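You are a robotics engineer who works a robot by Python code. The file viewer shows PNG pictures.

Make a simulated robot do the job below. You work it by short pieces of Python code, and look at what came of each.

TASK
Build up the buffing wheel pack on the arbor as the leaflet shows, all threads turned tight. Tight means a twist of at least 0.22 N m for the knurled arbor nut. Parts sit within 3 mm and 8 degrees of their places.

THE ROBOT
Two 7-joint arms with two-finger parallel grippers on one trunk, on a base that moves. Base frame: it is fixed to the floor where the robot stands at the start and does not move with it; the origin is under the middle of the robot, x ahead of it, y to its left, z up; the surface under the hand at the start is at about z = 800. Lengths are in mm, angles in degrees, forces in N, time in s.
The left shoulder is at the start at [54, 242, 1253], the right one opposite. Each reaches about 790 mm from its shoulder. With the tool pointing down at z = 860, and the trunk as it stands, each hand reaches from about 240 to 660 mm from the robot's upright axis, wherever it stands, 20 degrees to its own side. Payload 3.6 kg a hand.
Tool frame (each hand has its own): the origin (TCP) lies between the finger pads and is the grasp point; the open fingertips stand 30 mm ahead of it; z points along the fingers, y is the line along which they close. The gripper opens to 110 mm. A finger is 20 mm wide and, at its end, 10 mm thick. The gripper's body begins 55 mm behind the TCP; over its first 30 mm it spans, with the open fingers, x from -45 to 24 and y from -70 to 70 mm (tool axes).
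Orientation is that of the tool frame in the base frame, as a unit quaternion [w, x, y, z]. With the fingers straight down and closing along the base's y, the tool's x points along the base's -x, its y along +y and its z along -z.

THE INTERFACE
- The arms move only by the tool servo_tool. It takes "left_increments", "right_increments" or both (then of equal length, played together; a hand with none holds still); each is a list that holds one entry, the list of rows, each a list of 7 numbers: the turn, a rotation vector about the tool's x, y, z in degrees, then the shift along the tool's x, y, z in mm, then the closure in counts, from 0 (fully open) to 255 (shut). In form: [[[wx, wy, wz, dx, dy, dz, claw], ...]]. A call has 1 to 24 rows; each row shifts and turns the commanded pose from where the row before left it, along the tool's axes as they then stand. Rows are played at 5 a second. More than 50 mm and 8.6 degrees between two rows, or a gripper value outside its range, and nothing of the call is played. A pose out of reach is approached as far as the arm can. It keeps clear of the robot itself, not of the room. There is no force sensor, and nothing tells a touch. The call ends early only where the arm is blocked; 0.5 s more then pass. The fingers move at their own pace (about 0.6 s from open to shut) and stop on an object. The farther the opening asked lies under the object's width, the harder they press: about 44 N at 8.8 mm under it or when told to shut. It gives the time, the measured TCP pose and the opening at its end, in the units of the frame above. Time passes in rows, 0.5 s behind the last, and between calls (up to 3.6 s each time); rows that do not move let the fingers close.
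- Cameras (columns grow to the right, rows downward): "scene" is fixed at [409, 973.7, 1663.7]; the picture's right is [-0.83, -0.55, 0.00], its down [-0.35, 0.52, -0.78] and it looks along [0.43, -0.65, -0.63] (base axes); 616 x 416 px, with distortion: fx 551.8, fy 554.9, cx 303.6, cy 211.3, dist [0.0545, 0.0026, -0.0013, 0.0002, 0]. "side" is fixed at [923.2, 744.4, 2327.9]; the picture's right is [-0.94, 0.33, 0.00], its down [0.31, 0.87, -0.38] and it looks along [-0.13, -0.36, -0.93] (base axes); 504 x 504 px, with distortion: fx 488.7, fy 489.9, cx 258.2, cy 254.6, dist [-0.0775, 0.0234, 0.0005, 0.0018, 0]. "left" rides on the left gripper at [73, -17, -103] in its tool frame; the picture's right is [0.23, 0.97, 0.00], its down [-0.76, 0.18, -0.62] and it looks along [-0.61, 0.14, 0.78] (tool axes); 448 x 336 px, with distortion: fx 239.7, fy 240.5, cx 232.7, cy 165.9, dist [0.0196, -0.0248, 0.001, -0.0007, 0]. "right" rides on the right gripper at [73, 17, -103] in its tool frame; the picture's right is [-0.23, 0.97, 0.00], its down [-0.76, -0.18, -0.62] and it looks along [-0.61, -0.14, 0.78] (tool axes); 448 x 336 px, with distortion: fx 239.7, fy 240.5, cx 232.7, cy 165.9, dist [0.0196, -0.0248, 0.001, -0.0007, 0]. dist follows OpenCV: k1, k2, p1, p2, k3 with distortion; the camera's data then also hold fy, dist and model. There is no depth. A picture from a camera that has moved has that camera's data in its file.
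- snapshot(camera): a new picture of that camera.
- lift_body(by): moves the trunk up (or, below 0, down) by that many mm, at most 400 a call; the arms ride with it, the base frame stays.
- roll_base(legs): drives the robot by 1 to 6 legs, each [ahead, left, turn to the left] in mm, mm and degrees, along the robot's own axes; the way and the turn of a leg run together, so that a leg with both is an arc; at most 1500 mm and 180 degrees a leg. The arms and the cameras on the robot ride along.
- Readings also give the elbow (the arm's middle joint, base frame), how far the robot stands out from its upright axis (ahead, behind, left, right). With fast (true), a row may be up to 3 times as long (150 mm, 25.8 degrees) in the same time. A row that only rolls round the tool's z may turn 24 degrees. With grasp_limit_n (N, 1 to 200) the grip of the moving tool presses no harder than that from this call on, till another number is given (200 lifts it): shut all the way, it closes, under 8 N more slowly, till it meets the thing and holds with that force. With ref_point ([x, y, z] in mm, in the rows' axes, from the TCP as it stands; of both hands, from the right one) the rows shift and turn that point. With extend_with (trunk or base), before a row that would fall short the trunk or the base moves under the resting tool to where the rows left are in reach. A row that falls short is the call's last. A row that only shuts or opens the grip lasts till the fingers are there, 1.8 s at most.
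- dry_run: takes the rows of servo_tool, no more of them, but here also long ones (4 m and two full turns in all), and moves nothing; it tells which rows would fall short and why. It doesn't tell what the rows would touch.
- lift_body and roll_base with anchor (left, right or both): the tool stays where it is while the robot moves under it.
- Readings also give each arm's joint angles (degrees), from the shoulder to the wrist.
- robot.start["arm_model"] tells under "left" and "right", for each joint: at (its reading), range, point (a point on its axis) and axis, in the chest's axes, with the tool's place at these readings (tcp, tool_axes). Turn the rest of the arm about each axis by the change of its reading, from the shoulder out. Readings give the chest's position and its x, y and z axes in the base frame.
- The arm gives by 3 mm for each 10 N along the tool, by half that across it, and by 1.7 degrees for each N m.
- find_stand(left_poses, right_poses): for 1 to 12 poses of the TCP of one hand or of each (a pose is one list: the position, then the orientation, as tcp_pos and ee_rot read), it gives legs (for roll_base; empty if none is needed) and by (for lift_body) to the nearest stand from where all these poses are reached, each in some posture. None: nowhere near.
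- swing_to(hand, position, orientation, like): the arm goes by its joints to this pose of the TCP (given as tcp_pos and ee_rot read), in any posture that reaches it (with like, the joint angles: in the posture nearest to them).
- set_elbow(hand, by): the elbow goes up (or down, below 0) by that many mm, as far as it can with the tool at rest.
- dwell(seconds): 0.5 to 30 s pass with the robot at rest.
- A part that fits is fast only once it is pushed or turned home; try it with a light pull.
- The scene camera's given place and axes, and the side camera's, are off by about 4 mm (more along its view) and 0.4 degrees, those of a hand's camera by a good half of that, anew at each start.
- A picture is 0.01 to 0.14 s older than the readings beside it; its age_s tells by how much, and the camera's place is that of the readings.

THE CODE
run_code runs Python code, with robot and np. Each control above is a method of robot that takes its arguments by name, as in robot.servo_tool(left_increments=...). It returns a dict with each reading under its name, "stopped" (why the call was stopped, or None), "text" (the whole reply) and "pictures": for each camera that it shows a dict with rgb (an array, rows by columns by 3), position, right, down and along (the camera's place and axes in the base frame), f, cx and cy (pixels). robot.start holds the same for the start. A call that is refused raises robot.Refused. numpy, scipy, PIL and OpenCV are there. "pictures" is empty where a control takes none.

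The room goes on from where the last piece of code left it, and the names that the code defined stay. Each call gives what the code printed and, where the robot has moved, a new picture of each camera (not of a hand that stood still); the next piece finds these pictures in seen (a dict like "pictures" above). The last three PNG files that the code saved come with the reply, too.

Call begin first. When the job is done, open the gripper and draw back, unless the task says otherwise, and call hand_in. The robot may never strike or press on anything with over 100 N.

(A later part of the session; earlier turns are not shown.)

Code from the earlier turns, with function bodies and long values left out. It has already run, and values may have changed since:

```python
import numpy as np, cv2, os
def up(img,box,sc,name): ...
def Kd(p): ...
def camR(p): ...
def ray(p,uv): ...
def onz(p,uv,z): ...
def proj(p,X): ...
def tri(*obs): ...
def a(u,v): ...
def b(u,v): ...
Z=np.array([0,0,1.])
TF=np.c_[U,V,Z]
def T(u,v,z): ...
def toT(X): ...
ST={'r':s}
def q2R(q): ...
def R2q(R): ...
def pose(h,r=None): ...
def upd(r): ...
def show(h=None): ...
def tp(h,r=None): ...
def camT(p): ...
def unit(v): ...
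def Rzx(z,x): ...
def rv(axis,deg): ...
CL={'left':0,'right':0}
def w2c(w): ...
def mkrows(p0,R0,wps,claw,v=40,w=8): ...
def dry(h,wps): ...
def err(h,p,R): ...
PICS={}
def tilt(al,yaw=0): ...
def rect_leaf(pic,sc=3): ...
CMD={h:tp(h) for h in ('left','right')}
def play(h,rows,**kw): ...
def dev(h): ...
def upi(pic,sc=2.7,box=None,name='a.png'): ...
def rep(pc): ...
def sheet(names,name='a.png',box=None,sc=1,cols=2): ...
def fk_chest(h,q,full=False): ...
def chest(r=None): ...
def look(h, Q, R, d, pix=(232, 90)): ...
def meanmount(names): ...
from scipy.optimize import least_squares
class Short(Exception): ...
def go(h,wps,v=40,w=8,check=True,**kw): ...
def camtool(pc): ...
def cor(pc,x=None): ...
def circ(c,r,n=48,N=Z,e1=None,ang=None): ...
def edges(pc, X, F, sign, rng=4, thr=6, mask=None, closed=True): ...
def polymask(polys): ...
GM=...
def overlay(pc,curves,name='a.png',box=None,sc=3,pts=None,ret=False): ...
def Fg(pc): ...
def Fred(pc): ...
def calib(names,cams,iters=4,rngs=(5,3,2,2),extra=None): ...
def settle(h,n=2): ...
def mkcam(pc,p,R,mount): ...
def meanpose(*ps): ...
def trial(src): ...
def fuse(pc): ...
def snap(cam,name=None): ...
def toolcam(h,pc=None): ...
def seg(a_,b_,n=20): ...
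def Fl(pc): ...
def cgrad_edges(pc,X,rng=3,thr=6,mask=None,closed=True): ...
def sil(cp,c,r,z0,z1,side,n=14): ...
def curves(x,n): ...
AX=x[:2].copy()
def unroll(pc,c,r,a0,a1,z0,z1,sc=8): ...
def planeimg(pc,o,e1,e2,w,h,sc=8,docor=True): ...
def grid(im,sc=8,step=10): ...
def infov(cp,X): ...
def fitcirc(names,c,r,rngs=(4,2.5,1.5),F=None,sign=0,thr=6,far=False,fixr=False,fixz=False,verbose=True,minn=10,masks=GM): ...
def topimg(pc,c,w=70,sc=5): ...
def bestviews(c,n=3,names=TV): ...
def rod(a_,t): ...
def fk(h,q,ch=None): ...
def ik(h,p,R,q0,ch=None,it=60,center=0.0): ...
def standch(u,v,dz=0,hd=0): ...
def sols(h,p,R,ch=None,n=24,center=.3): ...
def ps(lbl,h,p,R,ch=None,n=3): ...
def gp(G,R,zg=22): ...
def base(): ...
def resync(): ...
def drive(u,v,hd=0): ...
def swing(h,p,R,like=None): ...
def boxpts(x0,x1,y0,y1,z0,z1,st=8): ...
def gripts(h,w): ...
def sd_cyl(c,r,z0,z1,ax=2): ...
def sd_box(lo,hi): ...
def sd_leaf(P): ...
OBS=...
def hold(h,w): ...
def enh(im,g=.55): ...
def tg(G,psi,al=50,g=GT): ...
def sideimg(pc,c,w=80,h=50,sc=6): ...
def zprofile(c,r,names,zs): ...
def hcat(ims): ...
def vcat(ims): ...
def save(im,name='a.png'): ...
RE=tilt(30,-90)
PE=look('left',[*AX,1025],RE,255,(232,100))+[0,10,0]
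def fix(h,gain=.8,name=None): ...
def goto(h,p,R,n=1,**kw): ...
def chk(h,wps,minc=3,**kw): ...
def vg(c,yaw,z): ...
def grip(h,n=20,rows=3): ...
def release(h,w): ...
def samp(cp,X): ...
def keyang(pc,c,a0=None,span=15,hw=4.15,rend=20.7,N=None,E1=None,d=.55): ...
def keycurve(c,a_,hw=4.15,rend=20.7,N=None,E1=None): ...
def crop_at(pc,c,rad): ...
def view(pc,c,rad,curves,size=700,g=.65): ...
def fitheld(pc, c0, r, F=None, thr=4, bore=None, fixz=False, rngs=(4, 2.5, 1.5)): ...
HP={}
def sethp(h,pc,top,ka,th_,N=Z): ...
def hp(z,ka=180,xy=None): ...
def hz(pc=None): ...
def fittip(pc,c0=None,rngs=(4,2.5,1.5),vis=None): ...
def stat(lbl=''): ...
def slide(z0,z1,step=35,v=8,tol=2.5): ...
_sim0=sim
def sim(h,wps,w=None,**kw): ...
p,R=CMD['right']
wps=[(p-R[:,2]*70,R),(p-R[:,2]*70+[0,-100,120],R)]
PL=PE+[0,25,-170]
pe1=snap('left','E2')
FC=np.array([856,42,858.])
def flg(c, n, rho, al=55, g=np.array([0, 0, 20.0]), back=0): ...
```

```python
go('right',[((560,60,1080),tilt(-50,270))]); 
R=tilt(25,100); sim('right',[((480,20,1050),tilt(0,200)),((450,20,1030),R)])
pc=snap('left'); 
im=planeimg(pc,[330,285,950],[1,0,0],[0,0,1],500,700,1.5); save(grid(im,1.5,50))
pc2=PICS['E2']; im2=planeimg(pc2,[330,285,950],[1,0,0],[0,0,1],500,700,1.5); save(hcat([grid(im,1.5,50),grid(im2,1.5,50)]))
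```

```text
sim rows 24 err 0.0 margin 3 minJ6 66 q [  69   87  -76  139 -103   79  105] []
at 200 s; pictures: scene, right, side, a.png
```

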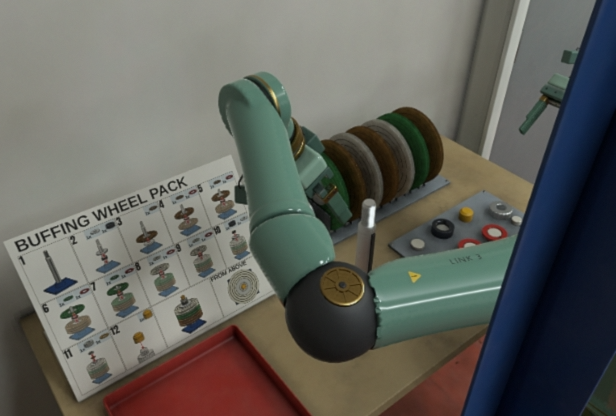

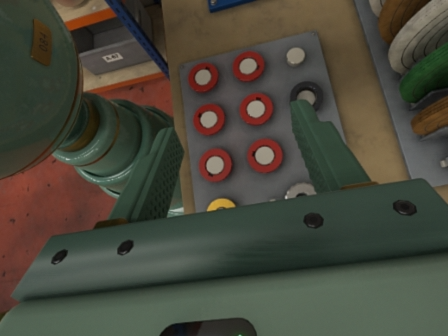

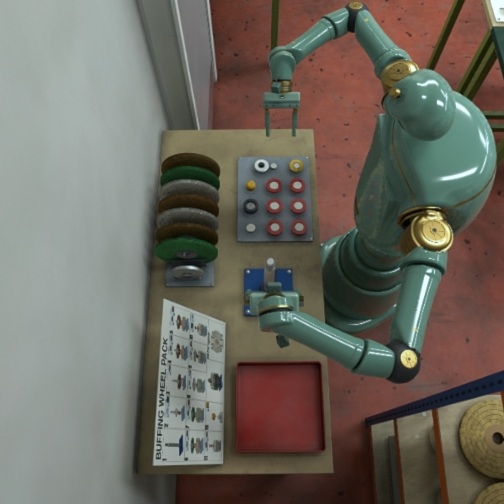

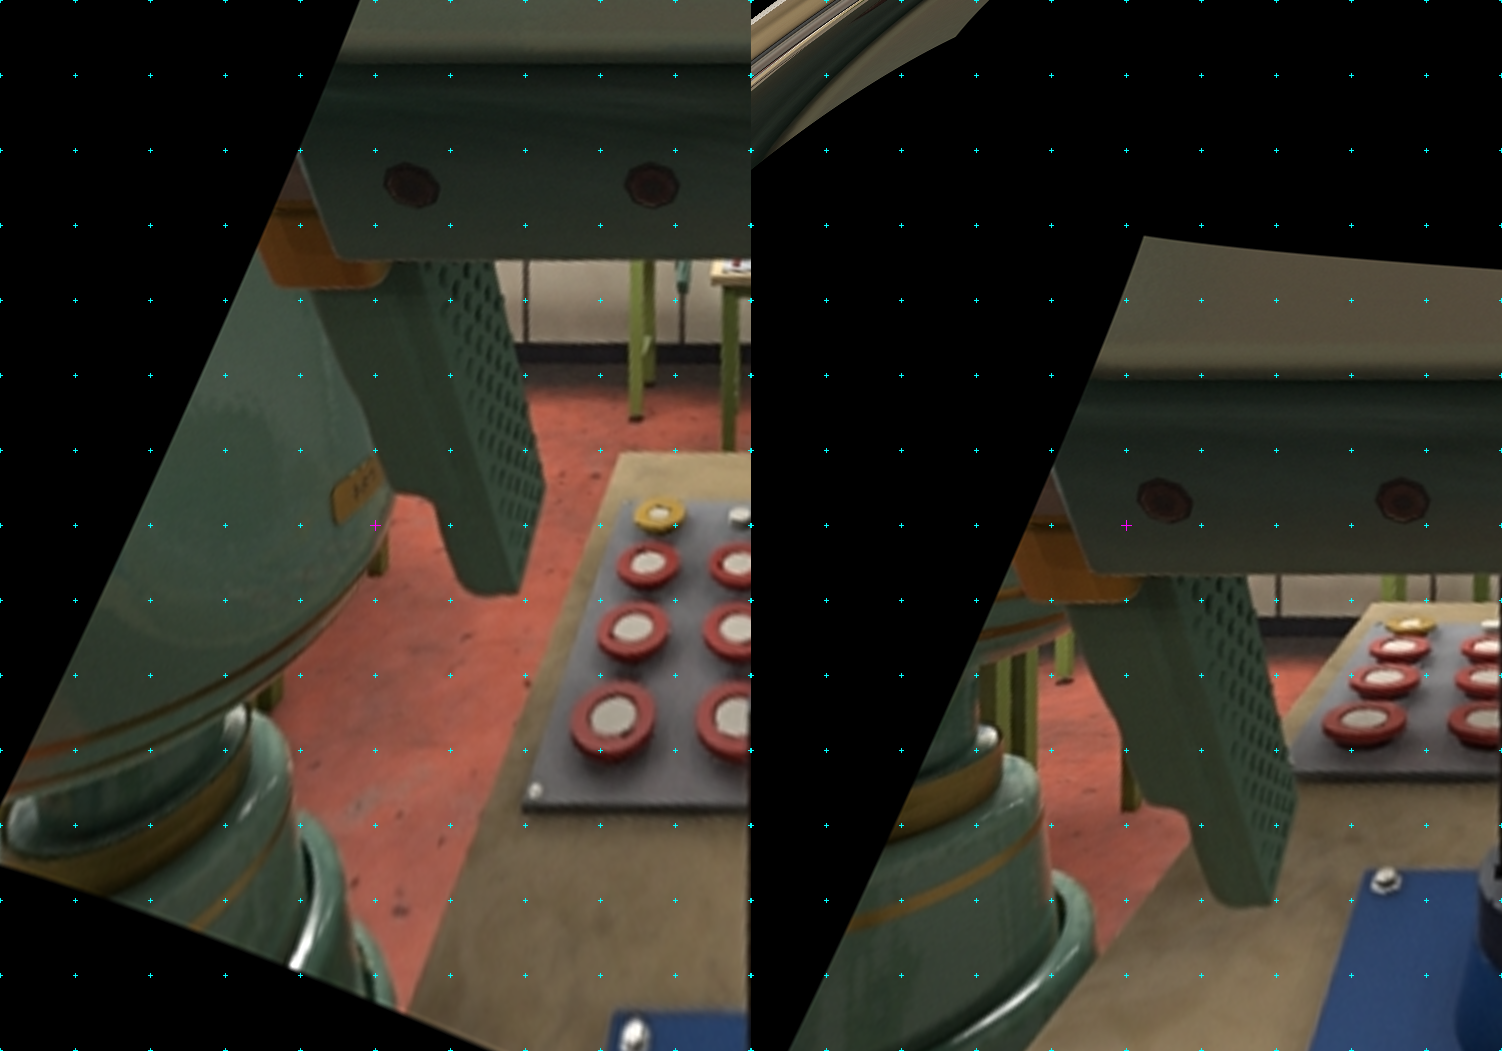

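```python
go('left',[(PE+[-30,30,100],RE)])
drive(232,170); show()
for rho in (5,15,25): ps(f'rho {rho}','right',*flg(FC,[0,-1,0],rho))
pre=flg(FC,[0,-1,0],20,back=75)
for mid in (tilt(0,200),):
    sim('right',[((640,-40,1080),tilt(-10,230)),((720,-40,1020),tilt(10,150)),pre,flg(FC,[0,-1,0],20)],w=110,ignore=('F1',))
```

```text
base [233.7 169.8  -0.2] None
left T [ 625.4  525.2 1224.3] x [0.001, 0.868, -0.497] z [0.003, -0.497, -0.868] w 110.1 J [106.3, 78.3, -77.2, 103.0, -96.2, 119.7, 82.7] elb [ 378.7  711.7 1276.3]
right T [ 621.   -51.9 1078.8] x [0.004, 0.641, 0.767] z [-0.001, 0.767, -0.641] w 70.2 J [73.1, 75.8, -74.9, 117.5, -72.7, 67.0, -81.5] elb [ 385.2 -367.  1220.1]
base [233.7 169.8] -19.5 chest [ 268.2  171.8 1254.9] t 202.8 stopped None
rho 5
     [ 63   9 -36  27  96 -86 -68] m 25 elb [ 563 -100 1106]
     [ 72  14 -83  27 -85  73  66] m 25 elb [ 573 -116 1132]
     [ 72 -12  83  27 109  94  35] m 11 elb [ 574  -33 1132]
rho 15
     [ 72  24 -90  48 -78  53  77] m 46 elb [ 560 -170 1134]
     [ 55  17 -42  48  95 -76 -66] m 40 elb [ 533 -141 1072]
     [ 65 -21  73  48 123  98  22] m 2 elb [ 552   17 1109]
rho 25
     [ 65  29 -81  59 -90  43  83] m 52 elb [ 538 -196 1113]
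     [ 58  27 -65  59 102 -52 -71] m 50 elb [ 525 -188 1087]
     [  79   28 -110   59  -54   29   75] m 37 elb [ 562 -191 1163]
sim rows 29 err 0.0 margin 18 minJ6 56 q [  61   25  -68   54 -102   56   80] ['fing-rackplate:13.7@28', 'fing-table:18.7@28']
at 203 s; pictures: scene, right, left, side
```

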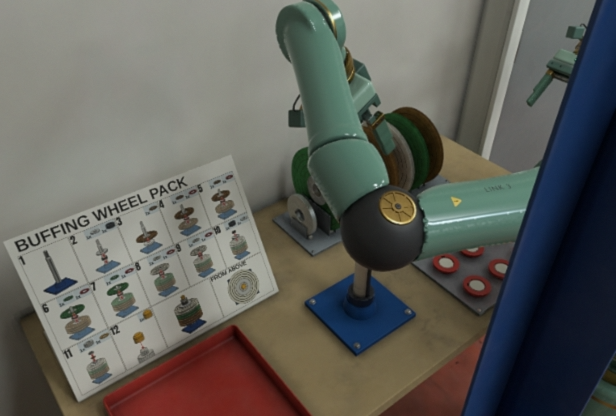

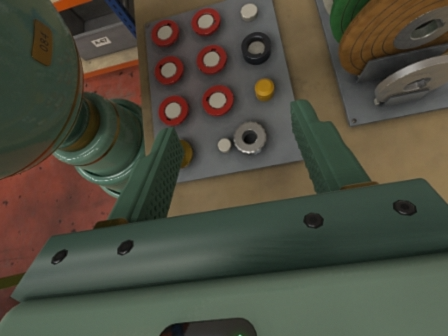

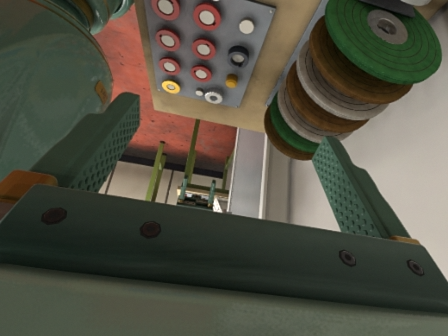

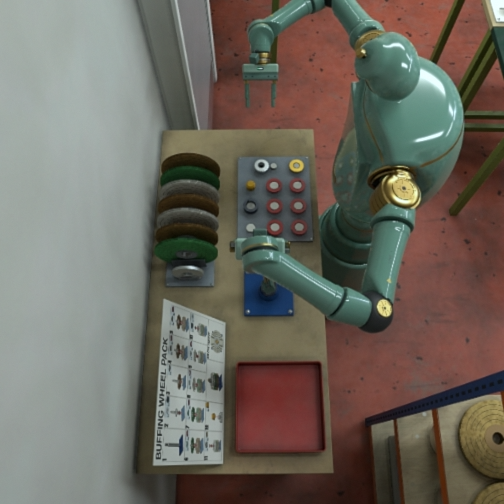

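```python
pre2=flg(FC,[0,-1,0],20,back=130)
wps=[((640,-40,1080),tilt(-10,230),0),((720,-40,1040),tilt(10,150)),pre2]
chk('right',wps); go('right',wps); settle('right'); pa=snap('right','F1a')
chk('right',[pre]); goto('right',*pre); pb=snap('right','F1b'); show('right')
def faceimg(pc,c,n,w=130,sc=6): return planeimg(pc,c,np.cross(Z,n),Z,w,w,sc)
save(hcat([grid(enh(faceimg(p_,FC+[0,-5,0],[0,-1,0])),6) for p_ in(pa,pb)]))
```

```text
sim rows 26 err 0.0 margin 18 minJ6 65 q [  65   46  -67   80 -102   65   88] []
sim rows 3 err 0.0 margin 49 minJ6 69 q [  56   35  -54   71 -115   69   83] []
right T [829.8 -12.1 929.5] x [0.2, -0.816, -0.543] z [0.281, 0.578, -0.766] w 110.0 J [55.1, 34.1, -51.9, 71.2, -116.6, 70.2, 82.5] elb [ 508.9 -226.1 1092.8]
base [233.7 169.8] -19.5 chest [ 267.8  172.4 1255.6] t 211.7 stopped None
at 212 s; pictures: scene, right, side, a.png
```

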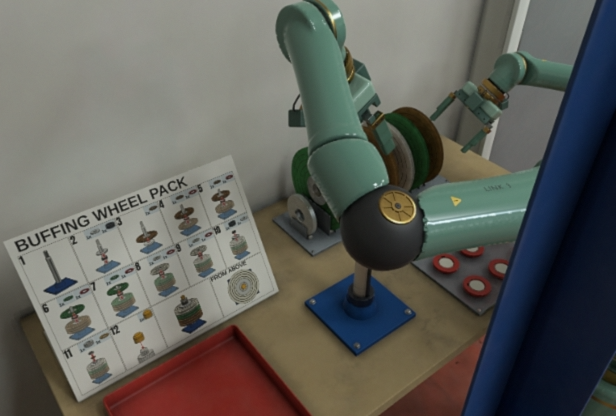

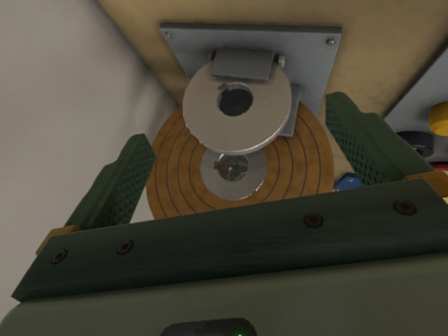

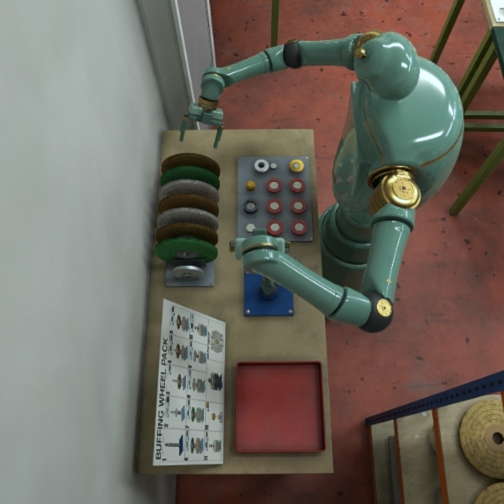

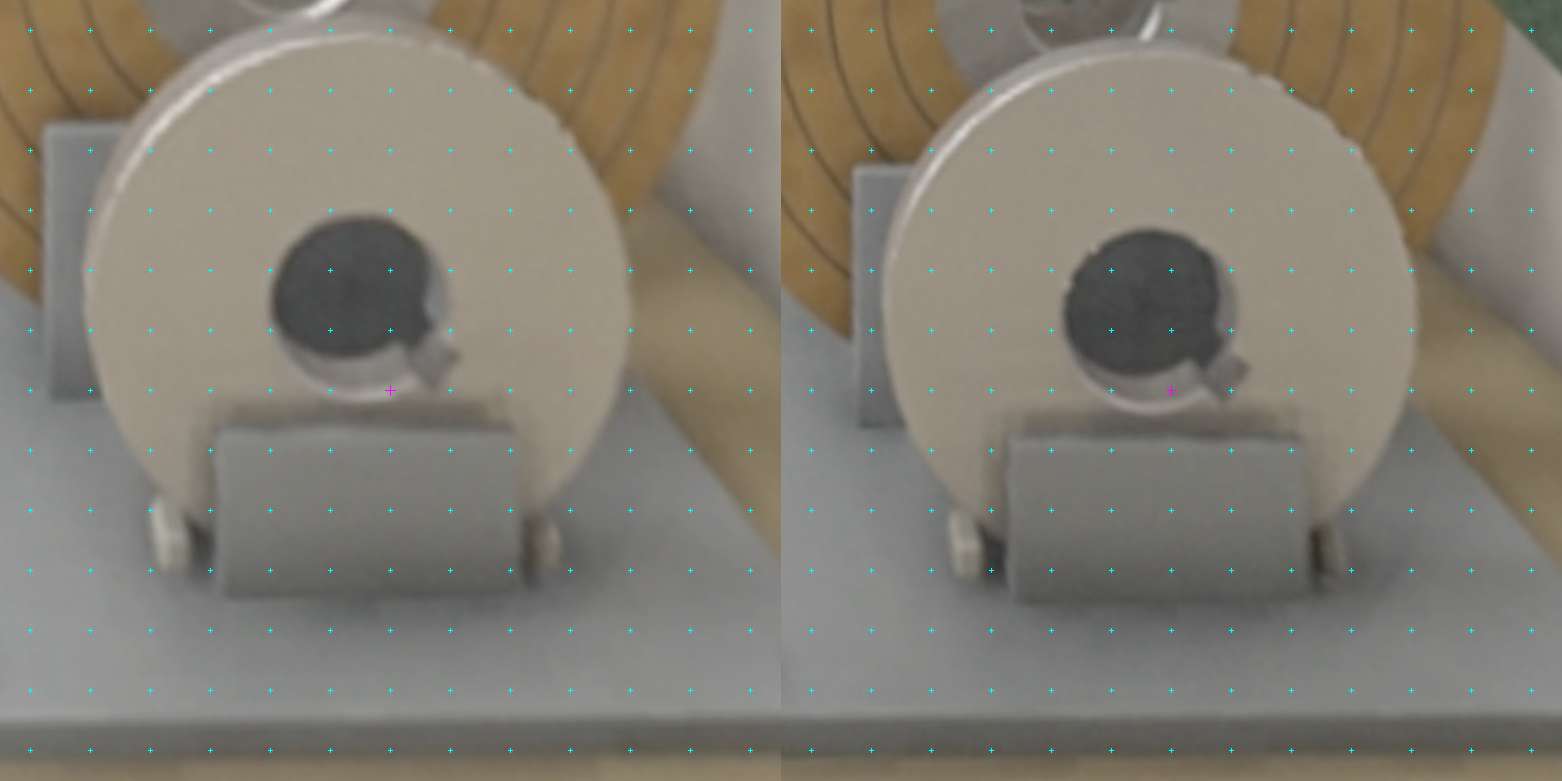

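```python
def nrm_from(N0,ab):
    N0=unit(N0); e1=unit(np.cross(N0,[1,0,0]) if abs(N0[0])<.8 else np.cross(N0,[0,1,0])); e2=np.cross(N0,e1)
    return unit(N0+np.tan(np.radians(ab[0]))*e1+np.tan(np.radians(ab[1]))*e2)
def fit3(pics,c,N0,radii,rngs=(5,3,2,1.5),thr=5,wr=.01,wn=.3,sel=None,masks=GM,verbose=True,n=72,wc=None):
    # concentric circles in one plane; radii: list of (r, side, dz): side +1 keeps arcs whose wall is hidden (outer rim), -1 the same for a bore, 0 all
    N0=unit(N0); E=unit(np.cross(N0,[0.3,0.5,0.81])); x=np.r_[c,0,0,[a_[0] for a_ in radii]].astype(float); x0=x.copy()
    def C(y,i):
        N=nrm_from(N0,y[3:5]); return circ(y[:3]+N*radii[i][2],y[5+i],n,N,unit(E-N*(E@N))),N
    for rg in rngs:
        O=[]
        for pc in pics:
            cp=cor(pc)
            for i,(r,side,dz) in enumerate(radii):
                X,N=C(x,i); e,nr,ok=cgrad_edges(cp,X,rg,thr,masks.get(pc['cam']) if masks else None)
                o=(X-X.mean(0))/x[5+i]; vd=X-cp['position']; vd/=np.linalg.norm(vd,axis=1)[:,None]
                if side: ok&=side*(o*vd).sum(1)>-.02
                if sel: ok&=sel(pc,X,i)
                O.append((cp,i,e,nr,ok))
        def res(y): return np.concatenate([((proj(cp,C(y,i)[0])-e)*nr).sum(1)[ok] for cp,i,e,nr,ok in O]+[(y[5:]-x0[5:])*wr,y[3:5]*wn]+([(y[:3]-x0[:3])*wc] if wc is not None else []))
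        so=least_squares(res,x,loss='soft_l1',f_scale=.4); x=so.x
    N=nrm_from(N0,x[3:5])
    if verbose: print('c',np.round(x[:3],2).tolist(),'N',np.round(N,3).tolist(),'r',np.round(x[5:],2).tolist(),[int(o[-1].sum()) for o in O],'med',round(float(np.median(np.abs(so.fun))),2))
    return x[:3],N,x[5:]
cA=tri((cor(pa),proj(cor(pa),FC+[-5,-5,14])),(cor(pb),proj(cor(pb),FC+[-3.5,-5,11.5])))[0]; print(cA)
fc,fN,fr=fit3([pa,pb],cA,[0,-1,0],[(50,1,0),(16.6,-1,0)],sel=lambda pc,X,i:X[:,2]>838)
ka=keyang(pb,fc,N=fN,E1=-Z); print(ka); ka=keyang(pb,fc,ka[0],N=fN,E1=-Z); print(ka,keyang(pa,fc,ka[0],N=fN,E1=-Z))
save(hcat([view(p_,fc,70,[circ(fc,fr[0],72,fN),circ(fc-fN*10,fr[0],72,fN),circ(fc,fr[1],48,fN),circ(fc-fN*10,fr[1],48,fN),keycurve(fc,ka[0],N=fN,E1=-Z)],850) for p_ in(pa,pb)]))
```

```text
[859.   59.6 856.7]
c [857.95, 56.9, 859.45] N [-0.016, -1.0, 0.002] r [49.4, 15.9] [19, 35, 21, 34] med 0.38
(53.0, 44.02417752895245, (78.0, 53.0))
(52.59999999999995, 37.918822675643376, (52.39999999999995, 52.99999999999994)) (49.59999999999991, 25.004340968713223, (49.399999999999906, 49.99999999999991))
at 212 s; pictures: a.png
```

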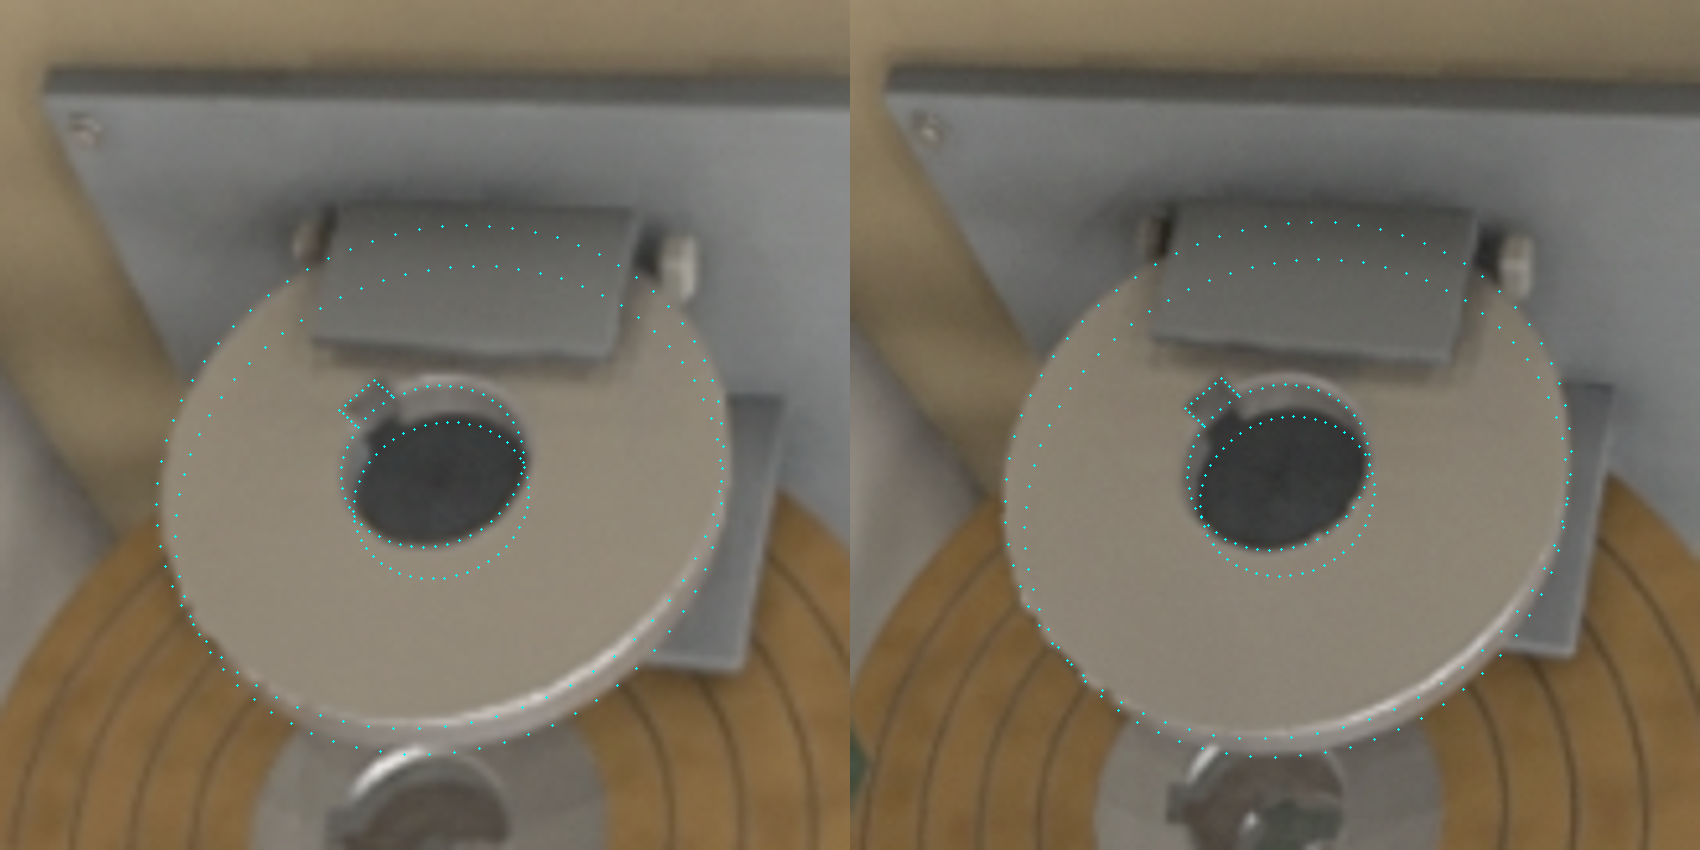

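```python
FC=np.array([858.4,63.3,858.4]); nF=[0,-1,0]
OBS['F1']=sd_cyl([858.4,858.4],50,58,68,ax=1)
def fl(rho,back=0,dz=0): return flg(FC+[0,0,dz],nF,rho,back=back)
wps=[fl(4,45),fl(4)]; chk('right',wps+[fl(21)],ignore=(('fing','F1'),))
goto('right',*fl(4,45)); go('right',[fl(4)]*2,v=12); pc=snap('right'); print(dev('right'),ST['r']['right_joint angles'])
save(view(pc,FC,75,[circ(FC+[0,-4.5,0],50,72,nF)],900))
```

```text
sim rows 8 err 0.1 margin 14 minJ6 59 q [  58   22  -61   54 -111   59   81] ['fing-W6:6.0@4', 'fing-rackplate:13.1@7', 'fing-table:18.1@7']
(array([-1.5, -0.1, -0.1]), [0.41, 0.06, -0.04]) [68.0, 7.7, -57.9, 21.8, -111.3, 80.0, 64.8]
at 215 s; pictures: scene, right, side, a.png
```

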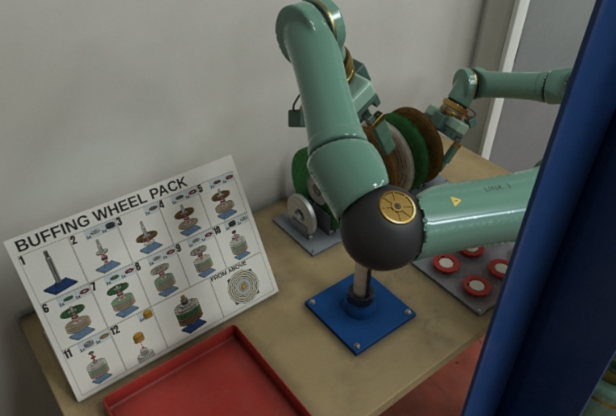

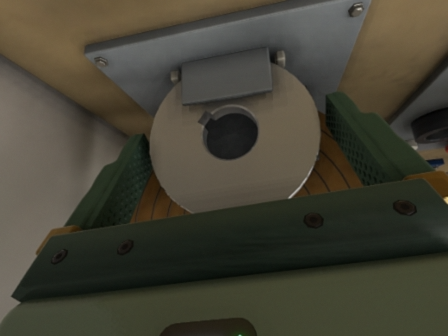

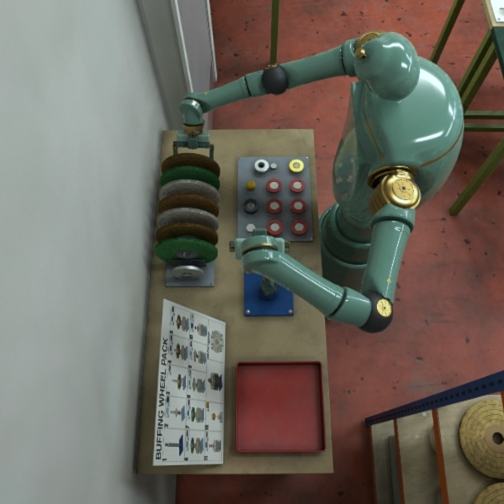

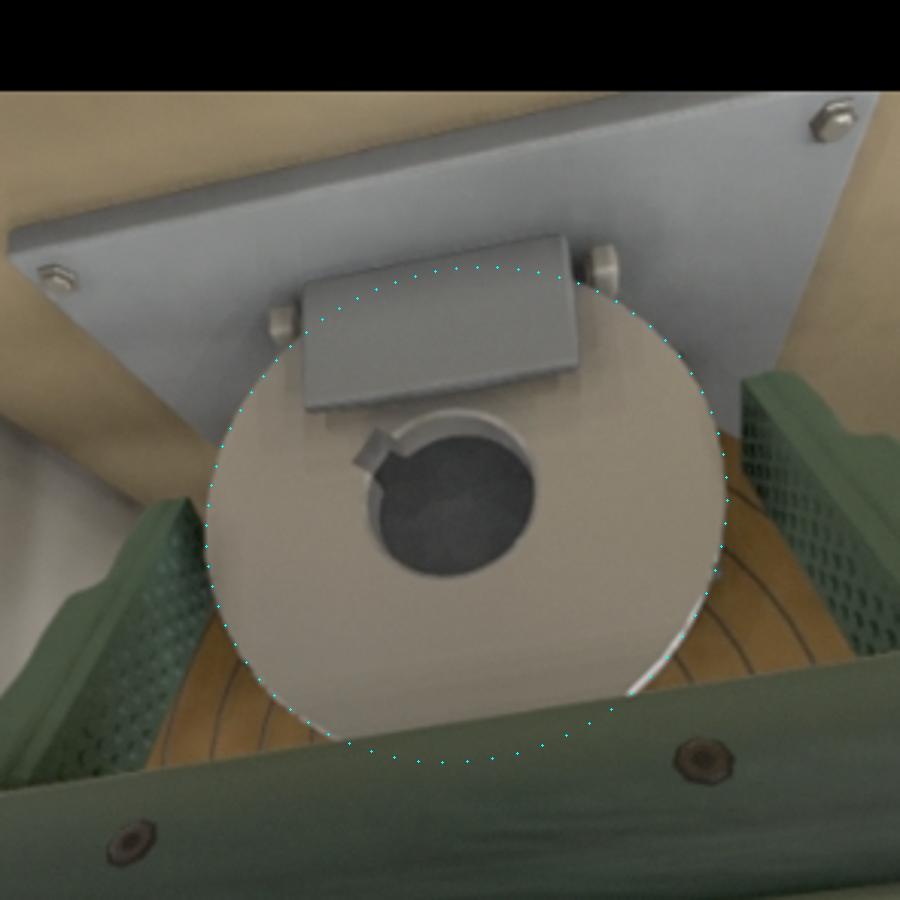

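```python
def arc(f,a0,a1,st=4,**kw): return [f(a_,**kw) for a_ in np.linspace(a0,a1,int(np.ceil(abs(a1-a0)/st))+1)[1:]]
fix('right',.6); go('right',[fl(4)]*2)
for cyc in range(2):
    grip('right',25)
    go('right',[fl(4,dz=1)]+arc(fl,4,22,3,dz=1)+[fl(22,dz=.3)]); print(dev('right'))
    release('right',110)
    go('right',arc(fl,22,4)+[fl(4)])
    pc=snap('right'); fc,fN,fr=fit3([pc],FC+[0,-4.5,0],nF,[(50,1,0),(16.4,-1,0)],wr=20,wn=3,sel=lambda pc,X,i:X[:,2]>838); ka=keyang(pc,fc,70+18*cyc,N=fN,E1=-Z); print(ka)
save(view(pc,FC,75,[circ(fc,50,72,fN),keycurve(fc,ka[0],N=fN,E1=-Z)],900))
```

```text
grip width 99.3 dev (array([-1.1, -0. ,  1.2]), [-0.52, 0.0, -0.13])
(array([-1. , -0.3,  0.7]), [-0.22, -0.13, -0.17])
open 109.8
c [861.64, 58.06, 858.93] N [0.001, -1.0, 0.001] r [50.0, 16.4] [20, 31] med 0.12
(66.39999999999996, 52.25152834394415, (65.79999999999995, 66.99999999999996))
grip width 98.8 dev (array([-1.9, -0.6,  0.3]), [-0.08, -0.39, -0.27])
(array([-1.6, -2.1, -0.3]), [-0.17, -0.04, -0.13])
open 110.1
c [853.62, 58.1, 859.78] N [0.001, -1.0, 0.001] r [50.0, 16.39] [23, 30] med 0.18
(89.79999999999994, 53.42724396461494, (89.39999999999995, 90.39999999999993))
at 227 s; pictures: scene, side, a.png
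```

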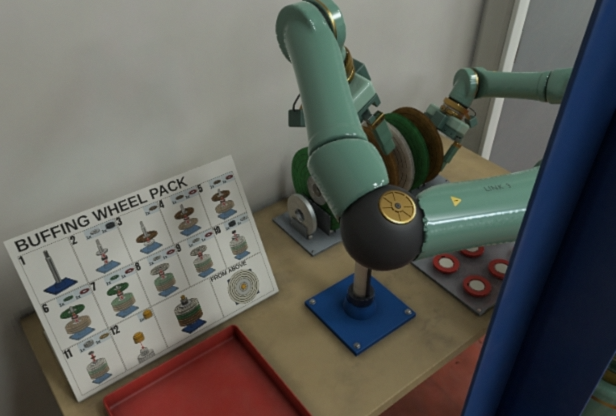

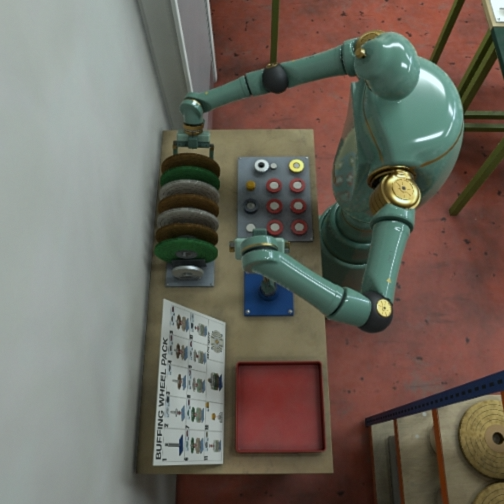

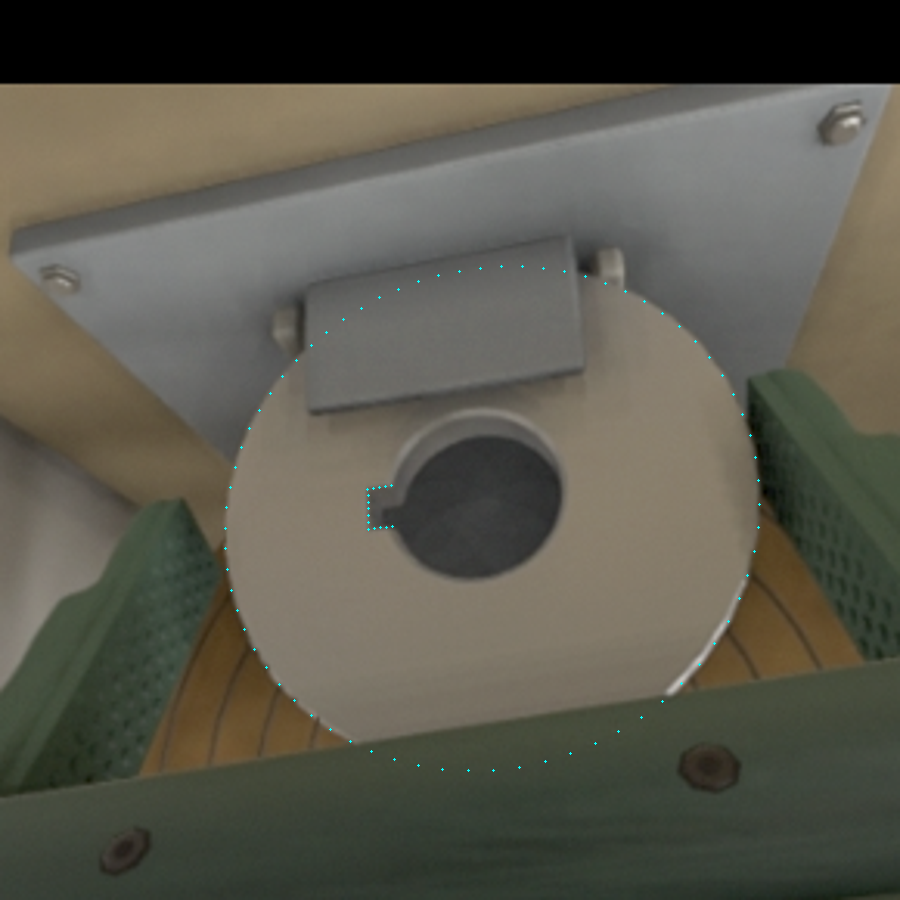

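```python
pa,pb=PICS['F1a'],PICS['F1b']
cW=onz(cor(pb),(232,167),908); print(cW)
ims=[grid(enh(planeimg(p_,[858,108,908],[1,0,0],Z,220,220,4)),4) for p_ in(pa,pb)]
save(hcat(ims))
grip('right',40); pc=snap('right','F1g')
fc,fN,fr=fit3([pc],FC+[0,-4.5,0],nF,[(50,1,0),(16.4,-1,0)],wr=20,wn=3,sel=lambda pc,X,i:(X[:,2]>838)); ka=keyang(pc,fc,88,N=fN,E1=-Z); print(ka)
p,R=CMD['right']
go('right',[(p+[0,0,45],R)],v=6); go('right',[(p+[-40,-40,110],R)]*2,v=20); del OBS['F1']; print(ST['r']['right_width'],dev('right'))
```

```text
[860.8 113.2 908. ]
grip width 98.9 dev (array([-1.9, -1.6,  0.6]), [-0.13, -0.09, -0.18])
c [856.8, 58.57, 859.44] N [-0.0, -1.0, 0.002] r [50.0, 16.4] [25, 31] med 0.19
(89.39999999999995, 58.458947916532, (88.79999999999994, 89.79999999999994))
98.9 (array([-1.9, -0.6, -1.5]), [-0.19, 0.04, -0.04])
at 233 s; pictures: scene, right, side, a.png
```

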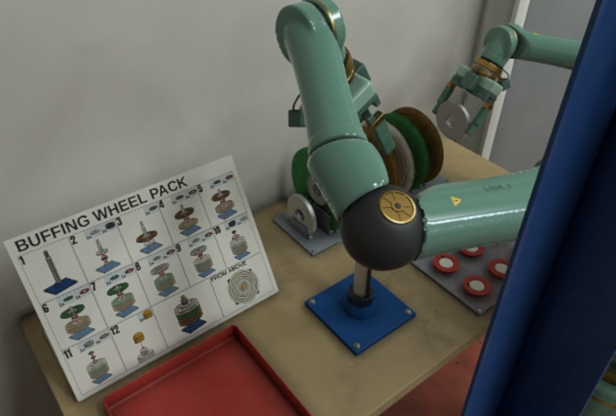

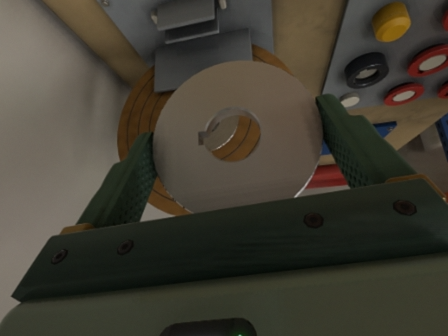

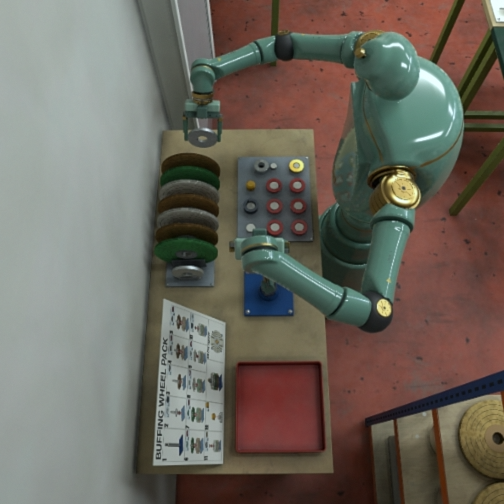

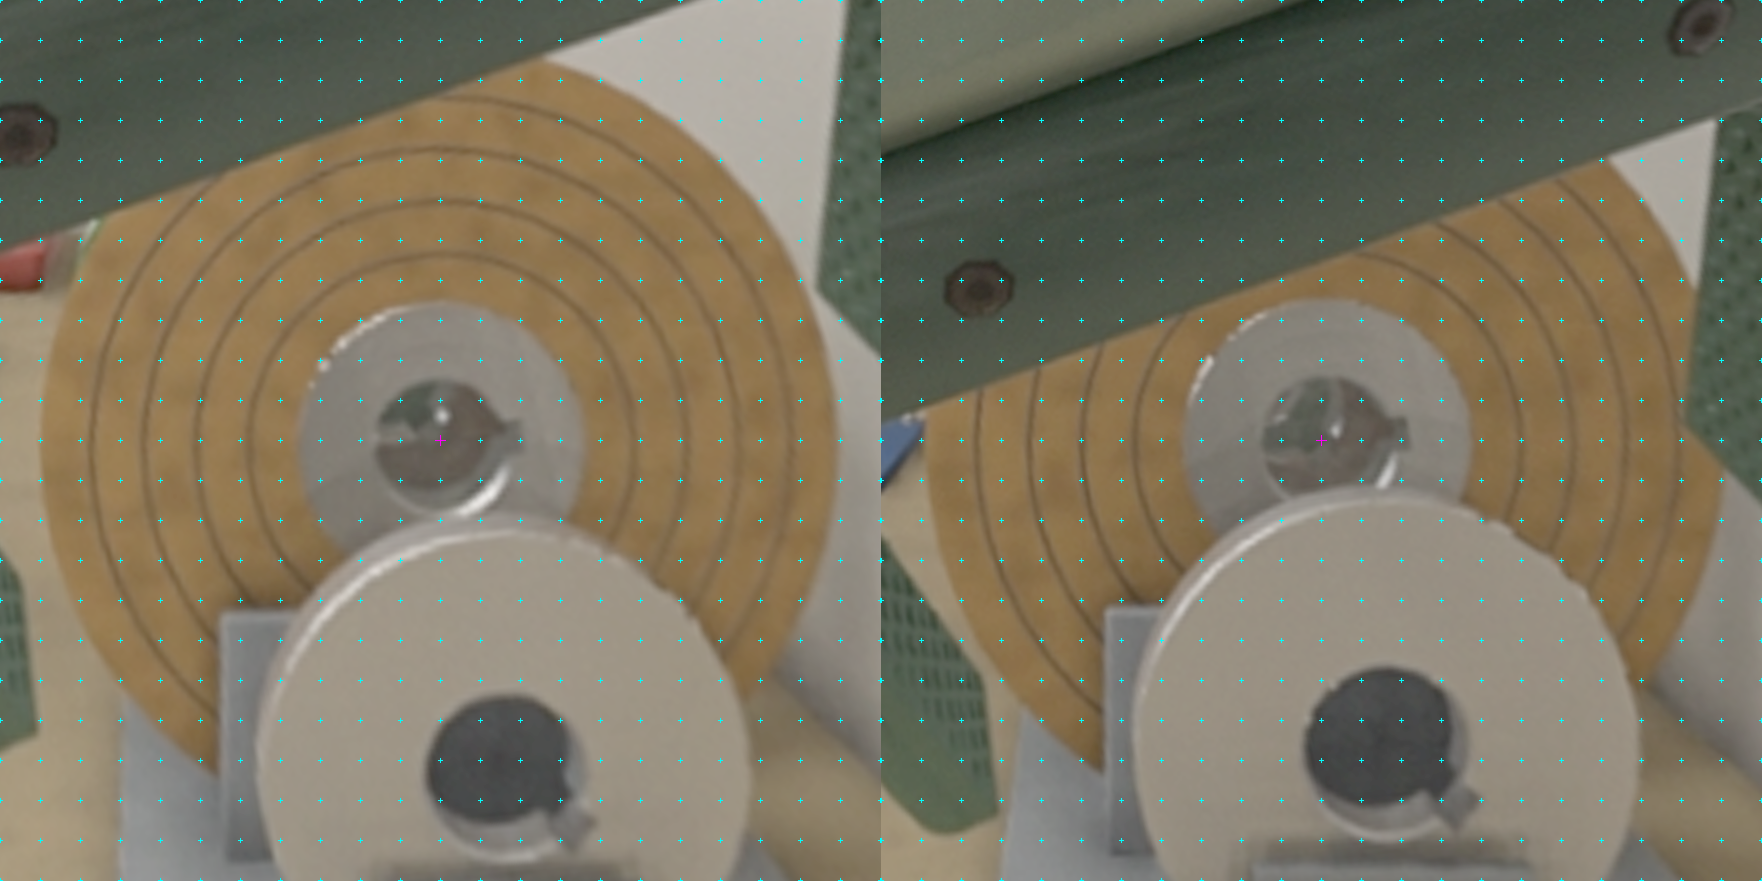

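```python
for i in range(7): OBS['W%d'%i]=sd_cyl([858,908],100,417-50*i-9,417-50*i+9,ax=1)
OBS['F0']=sd_cyl([858,858],50,465,475,ax=1)
pg=PICS['F1g']; pt,Rt=pg['tf']
def setHP(h,pc,top,N,kdir,th_):
    pt,Rt=pc['tf']; N=unit(N); k_=unit(kdir-N*(kdir@N))
    HP.update(h=h,c=Rt.T@(np.array(top[:3])-N*th_-pt),F=Rt.T@np.c_[k_,np.cross(N,k_),N],th=th_,ka=180)
def kvec(a_,N,E1):
    E1=unit(E1-N*(E1@N)); return np.cos(np.radians(a_))*E1+np.sin(np.radians(a_))*np.cross(N,E1)
setHP('right',pg,fc,fN,kvec(ka[0],fN,-Z),9)
def heldpts(r): return np.vstack([circ(HP['c']+HP['F'][:,2]*dz,r_,36,HP['F'][:,2]) for dz in(0,HP['th']) for r_ in (r,r*.7,r*.45)])
wps=[((720,-40,1060),tilt(10,150)),((640,-40,1090),tilt(-10,230)),hp(1110,xy=[620,40])]
chk('right',wps,held=heldpts(50)); go('right',wps,w=6,v=30)
drive(168,285); go('left',[(PE+[0,35,10],RE)]*2)
go('right',[hp(1110,xy=[600,250])]*2); fix('right'); go('right',[hp(1110,xy=[600,250])]*2)
pc=snap('right'); top=hz(pc)+[0,0,9]; print(top)
fc2,fN2,fr=fit3([pc],top,Z,[(50,1,0),(16.4,-1,0)],wr=20,wn=.5,rngs=(3,2,1.5),sel=lambda pc,X,i:np.abs((X-top)@pc['tf'][1][:,1])<44); ka2=keyang(pc,fc2,180,N=fN2); print(ka2); show('right')
save(view(pc,top,62,[circ(fc2,50,72,fN2),circ(fc2,16.4,48,fN2),circ(fc2-fN2*9,16.4,48,fN2),keycurve(fc2,ka2[0],N=fN2)],1000))
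```

```text
sim rows 27 err 0.0 margin 18 minJ6 63 q [ 83  66 -79 120 -69  63 -72] []
base [169.2 289.1   0.2] None
[ 601.   249.7 1118.9]
c [601.18, 249.44, 1118.4] N [0.003, -0.03, 1.0] r [49.99, 16.43] [34, 30] med 0.23
(178.99999999999994, 94.06736967173916, (178.59999999999997, 179.39999999999995))
right T [ 602.1  234.5 1127.2] x [-0.049, 0.568, 0.821] z [-0.07, 0.818, -0.571] w 98.9 J [79.7, 45.7, -73.1, 109.5, -81.7, 62.9, -59.2] elb [ 458.  -159.3 1198.3]
base [169.4 288.8] -19.1 chest [ 202.9  286.8 1254.6] t 245.6 stopped None
at 246 s; pictures: scene, right, left, side, a.png
```

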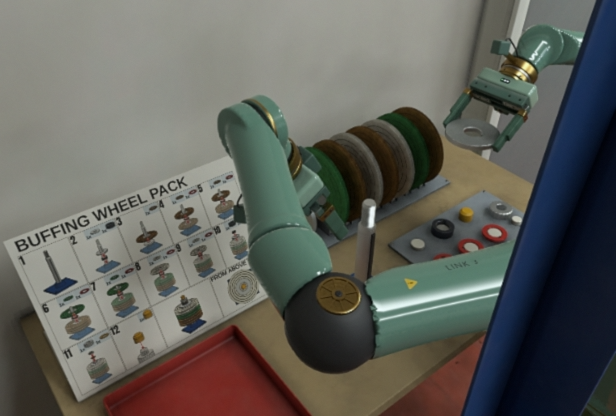

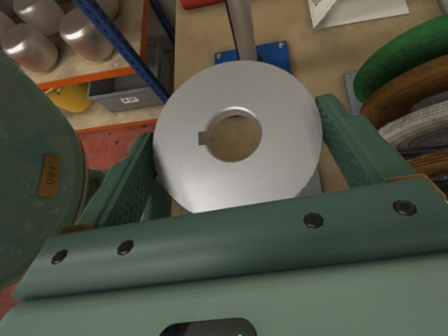

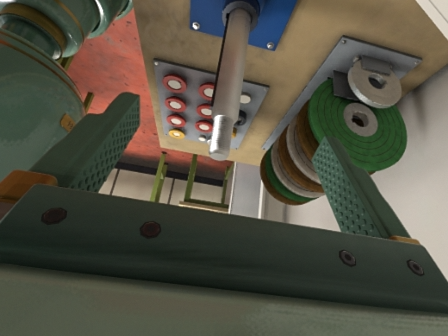

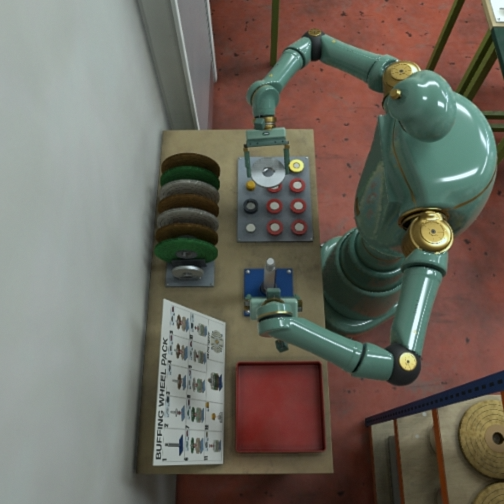

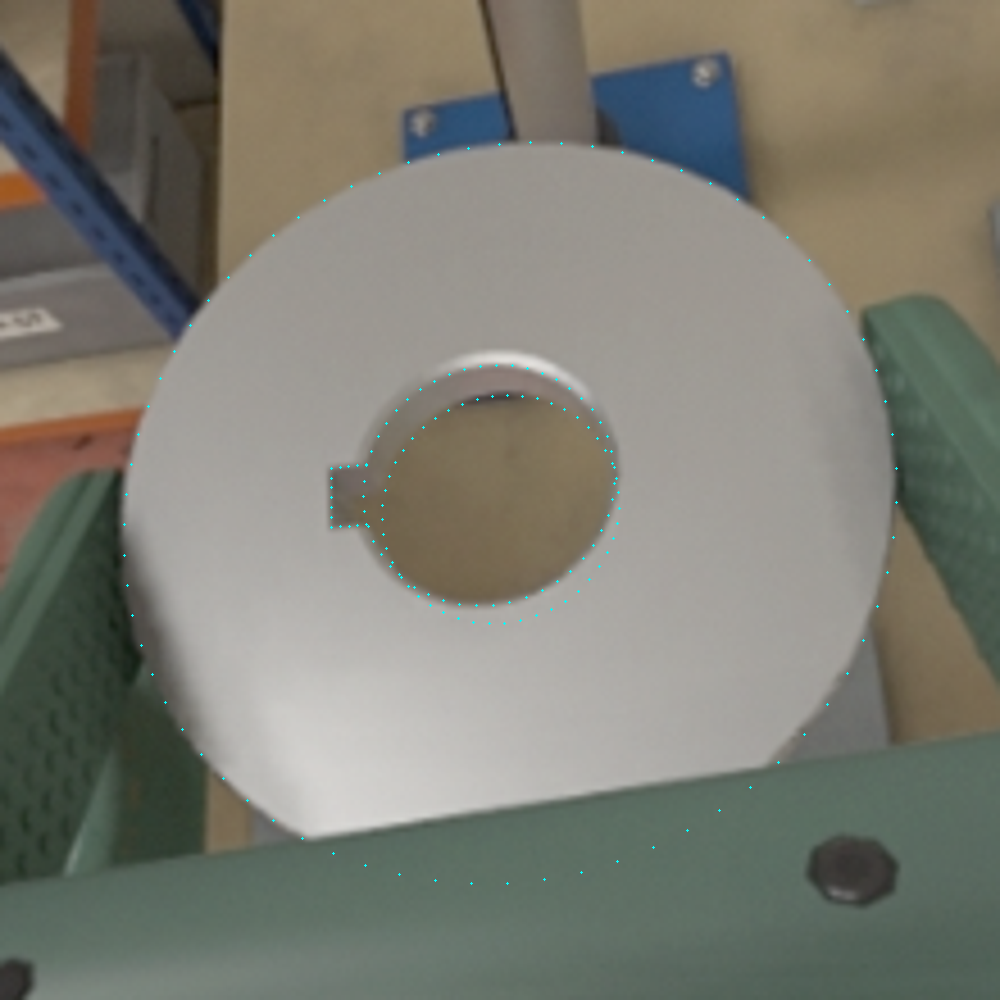

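```python
setHP('right',pc,fc2+[0,0,.6],Z,kvec(179.3,Z,np.array([1.,0,0])),10)
wps=[hp(1100),hp(1088)]; chk('right',wps,held=heldpts(50)); go('right',wps); goto('right',*hp(1088))
pc=snap('right'); pe_=snap('left'); top=hz(pc)+[0,0,9.2]; print(top)
f3,N3,fr=fit3([pc,pe_],top,Z,[(50,1,0),(16.4,-1,0)],wr=20,wn=.1,rngs=(3,2,1.5),sel=lambda p_,X,i:np.abs((X-top)@pc['tf'][1][:,1])<44)
save(view(pe_,top,62,[circ(f3,50,72,N3),circ(f3,16.4,48,N3),circ(f3-N3*8.5,50,72,N3),circ([*AX,1028],16)],1000))
```

```text
sim rows 12 err 0.0 margin 25 minJ6 50 q [ 84   2 -83  82 -95  50 -38] ['held-thread:13.6@11']
[ 595.7  512.8 1097.1]
c [595.95, 512.16, 1099.33] N [0.002, -0.001, 1.0] r [49.98, 16.56] [32, 30, 24, 35] med 0.14
at 249 s; pictures: scene, right, side, a.png
```

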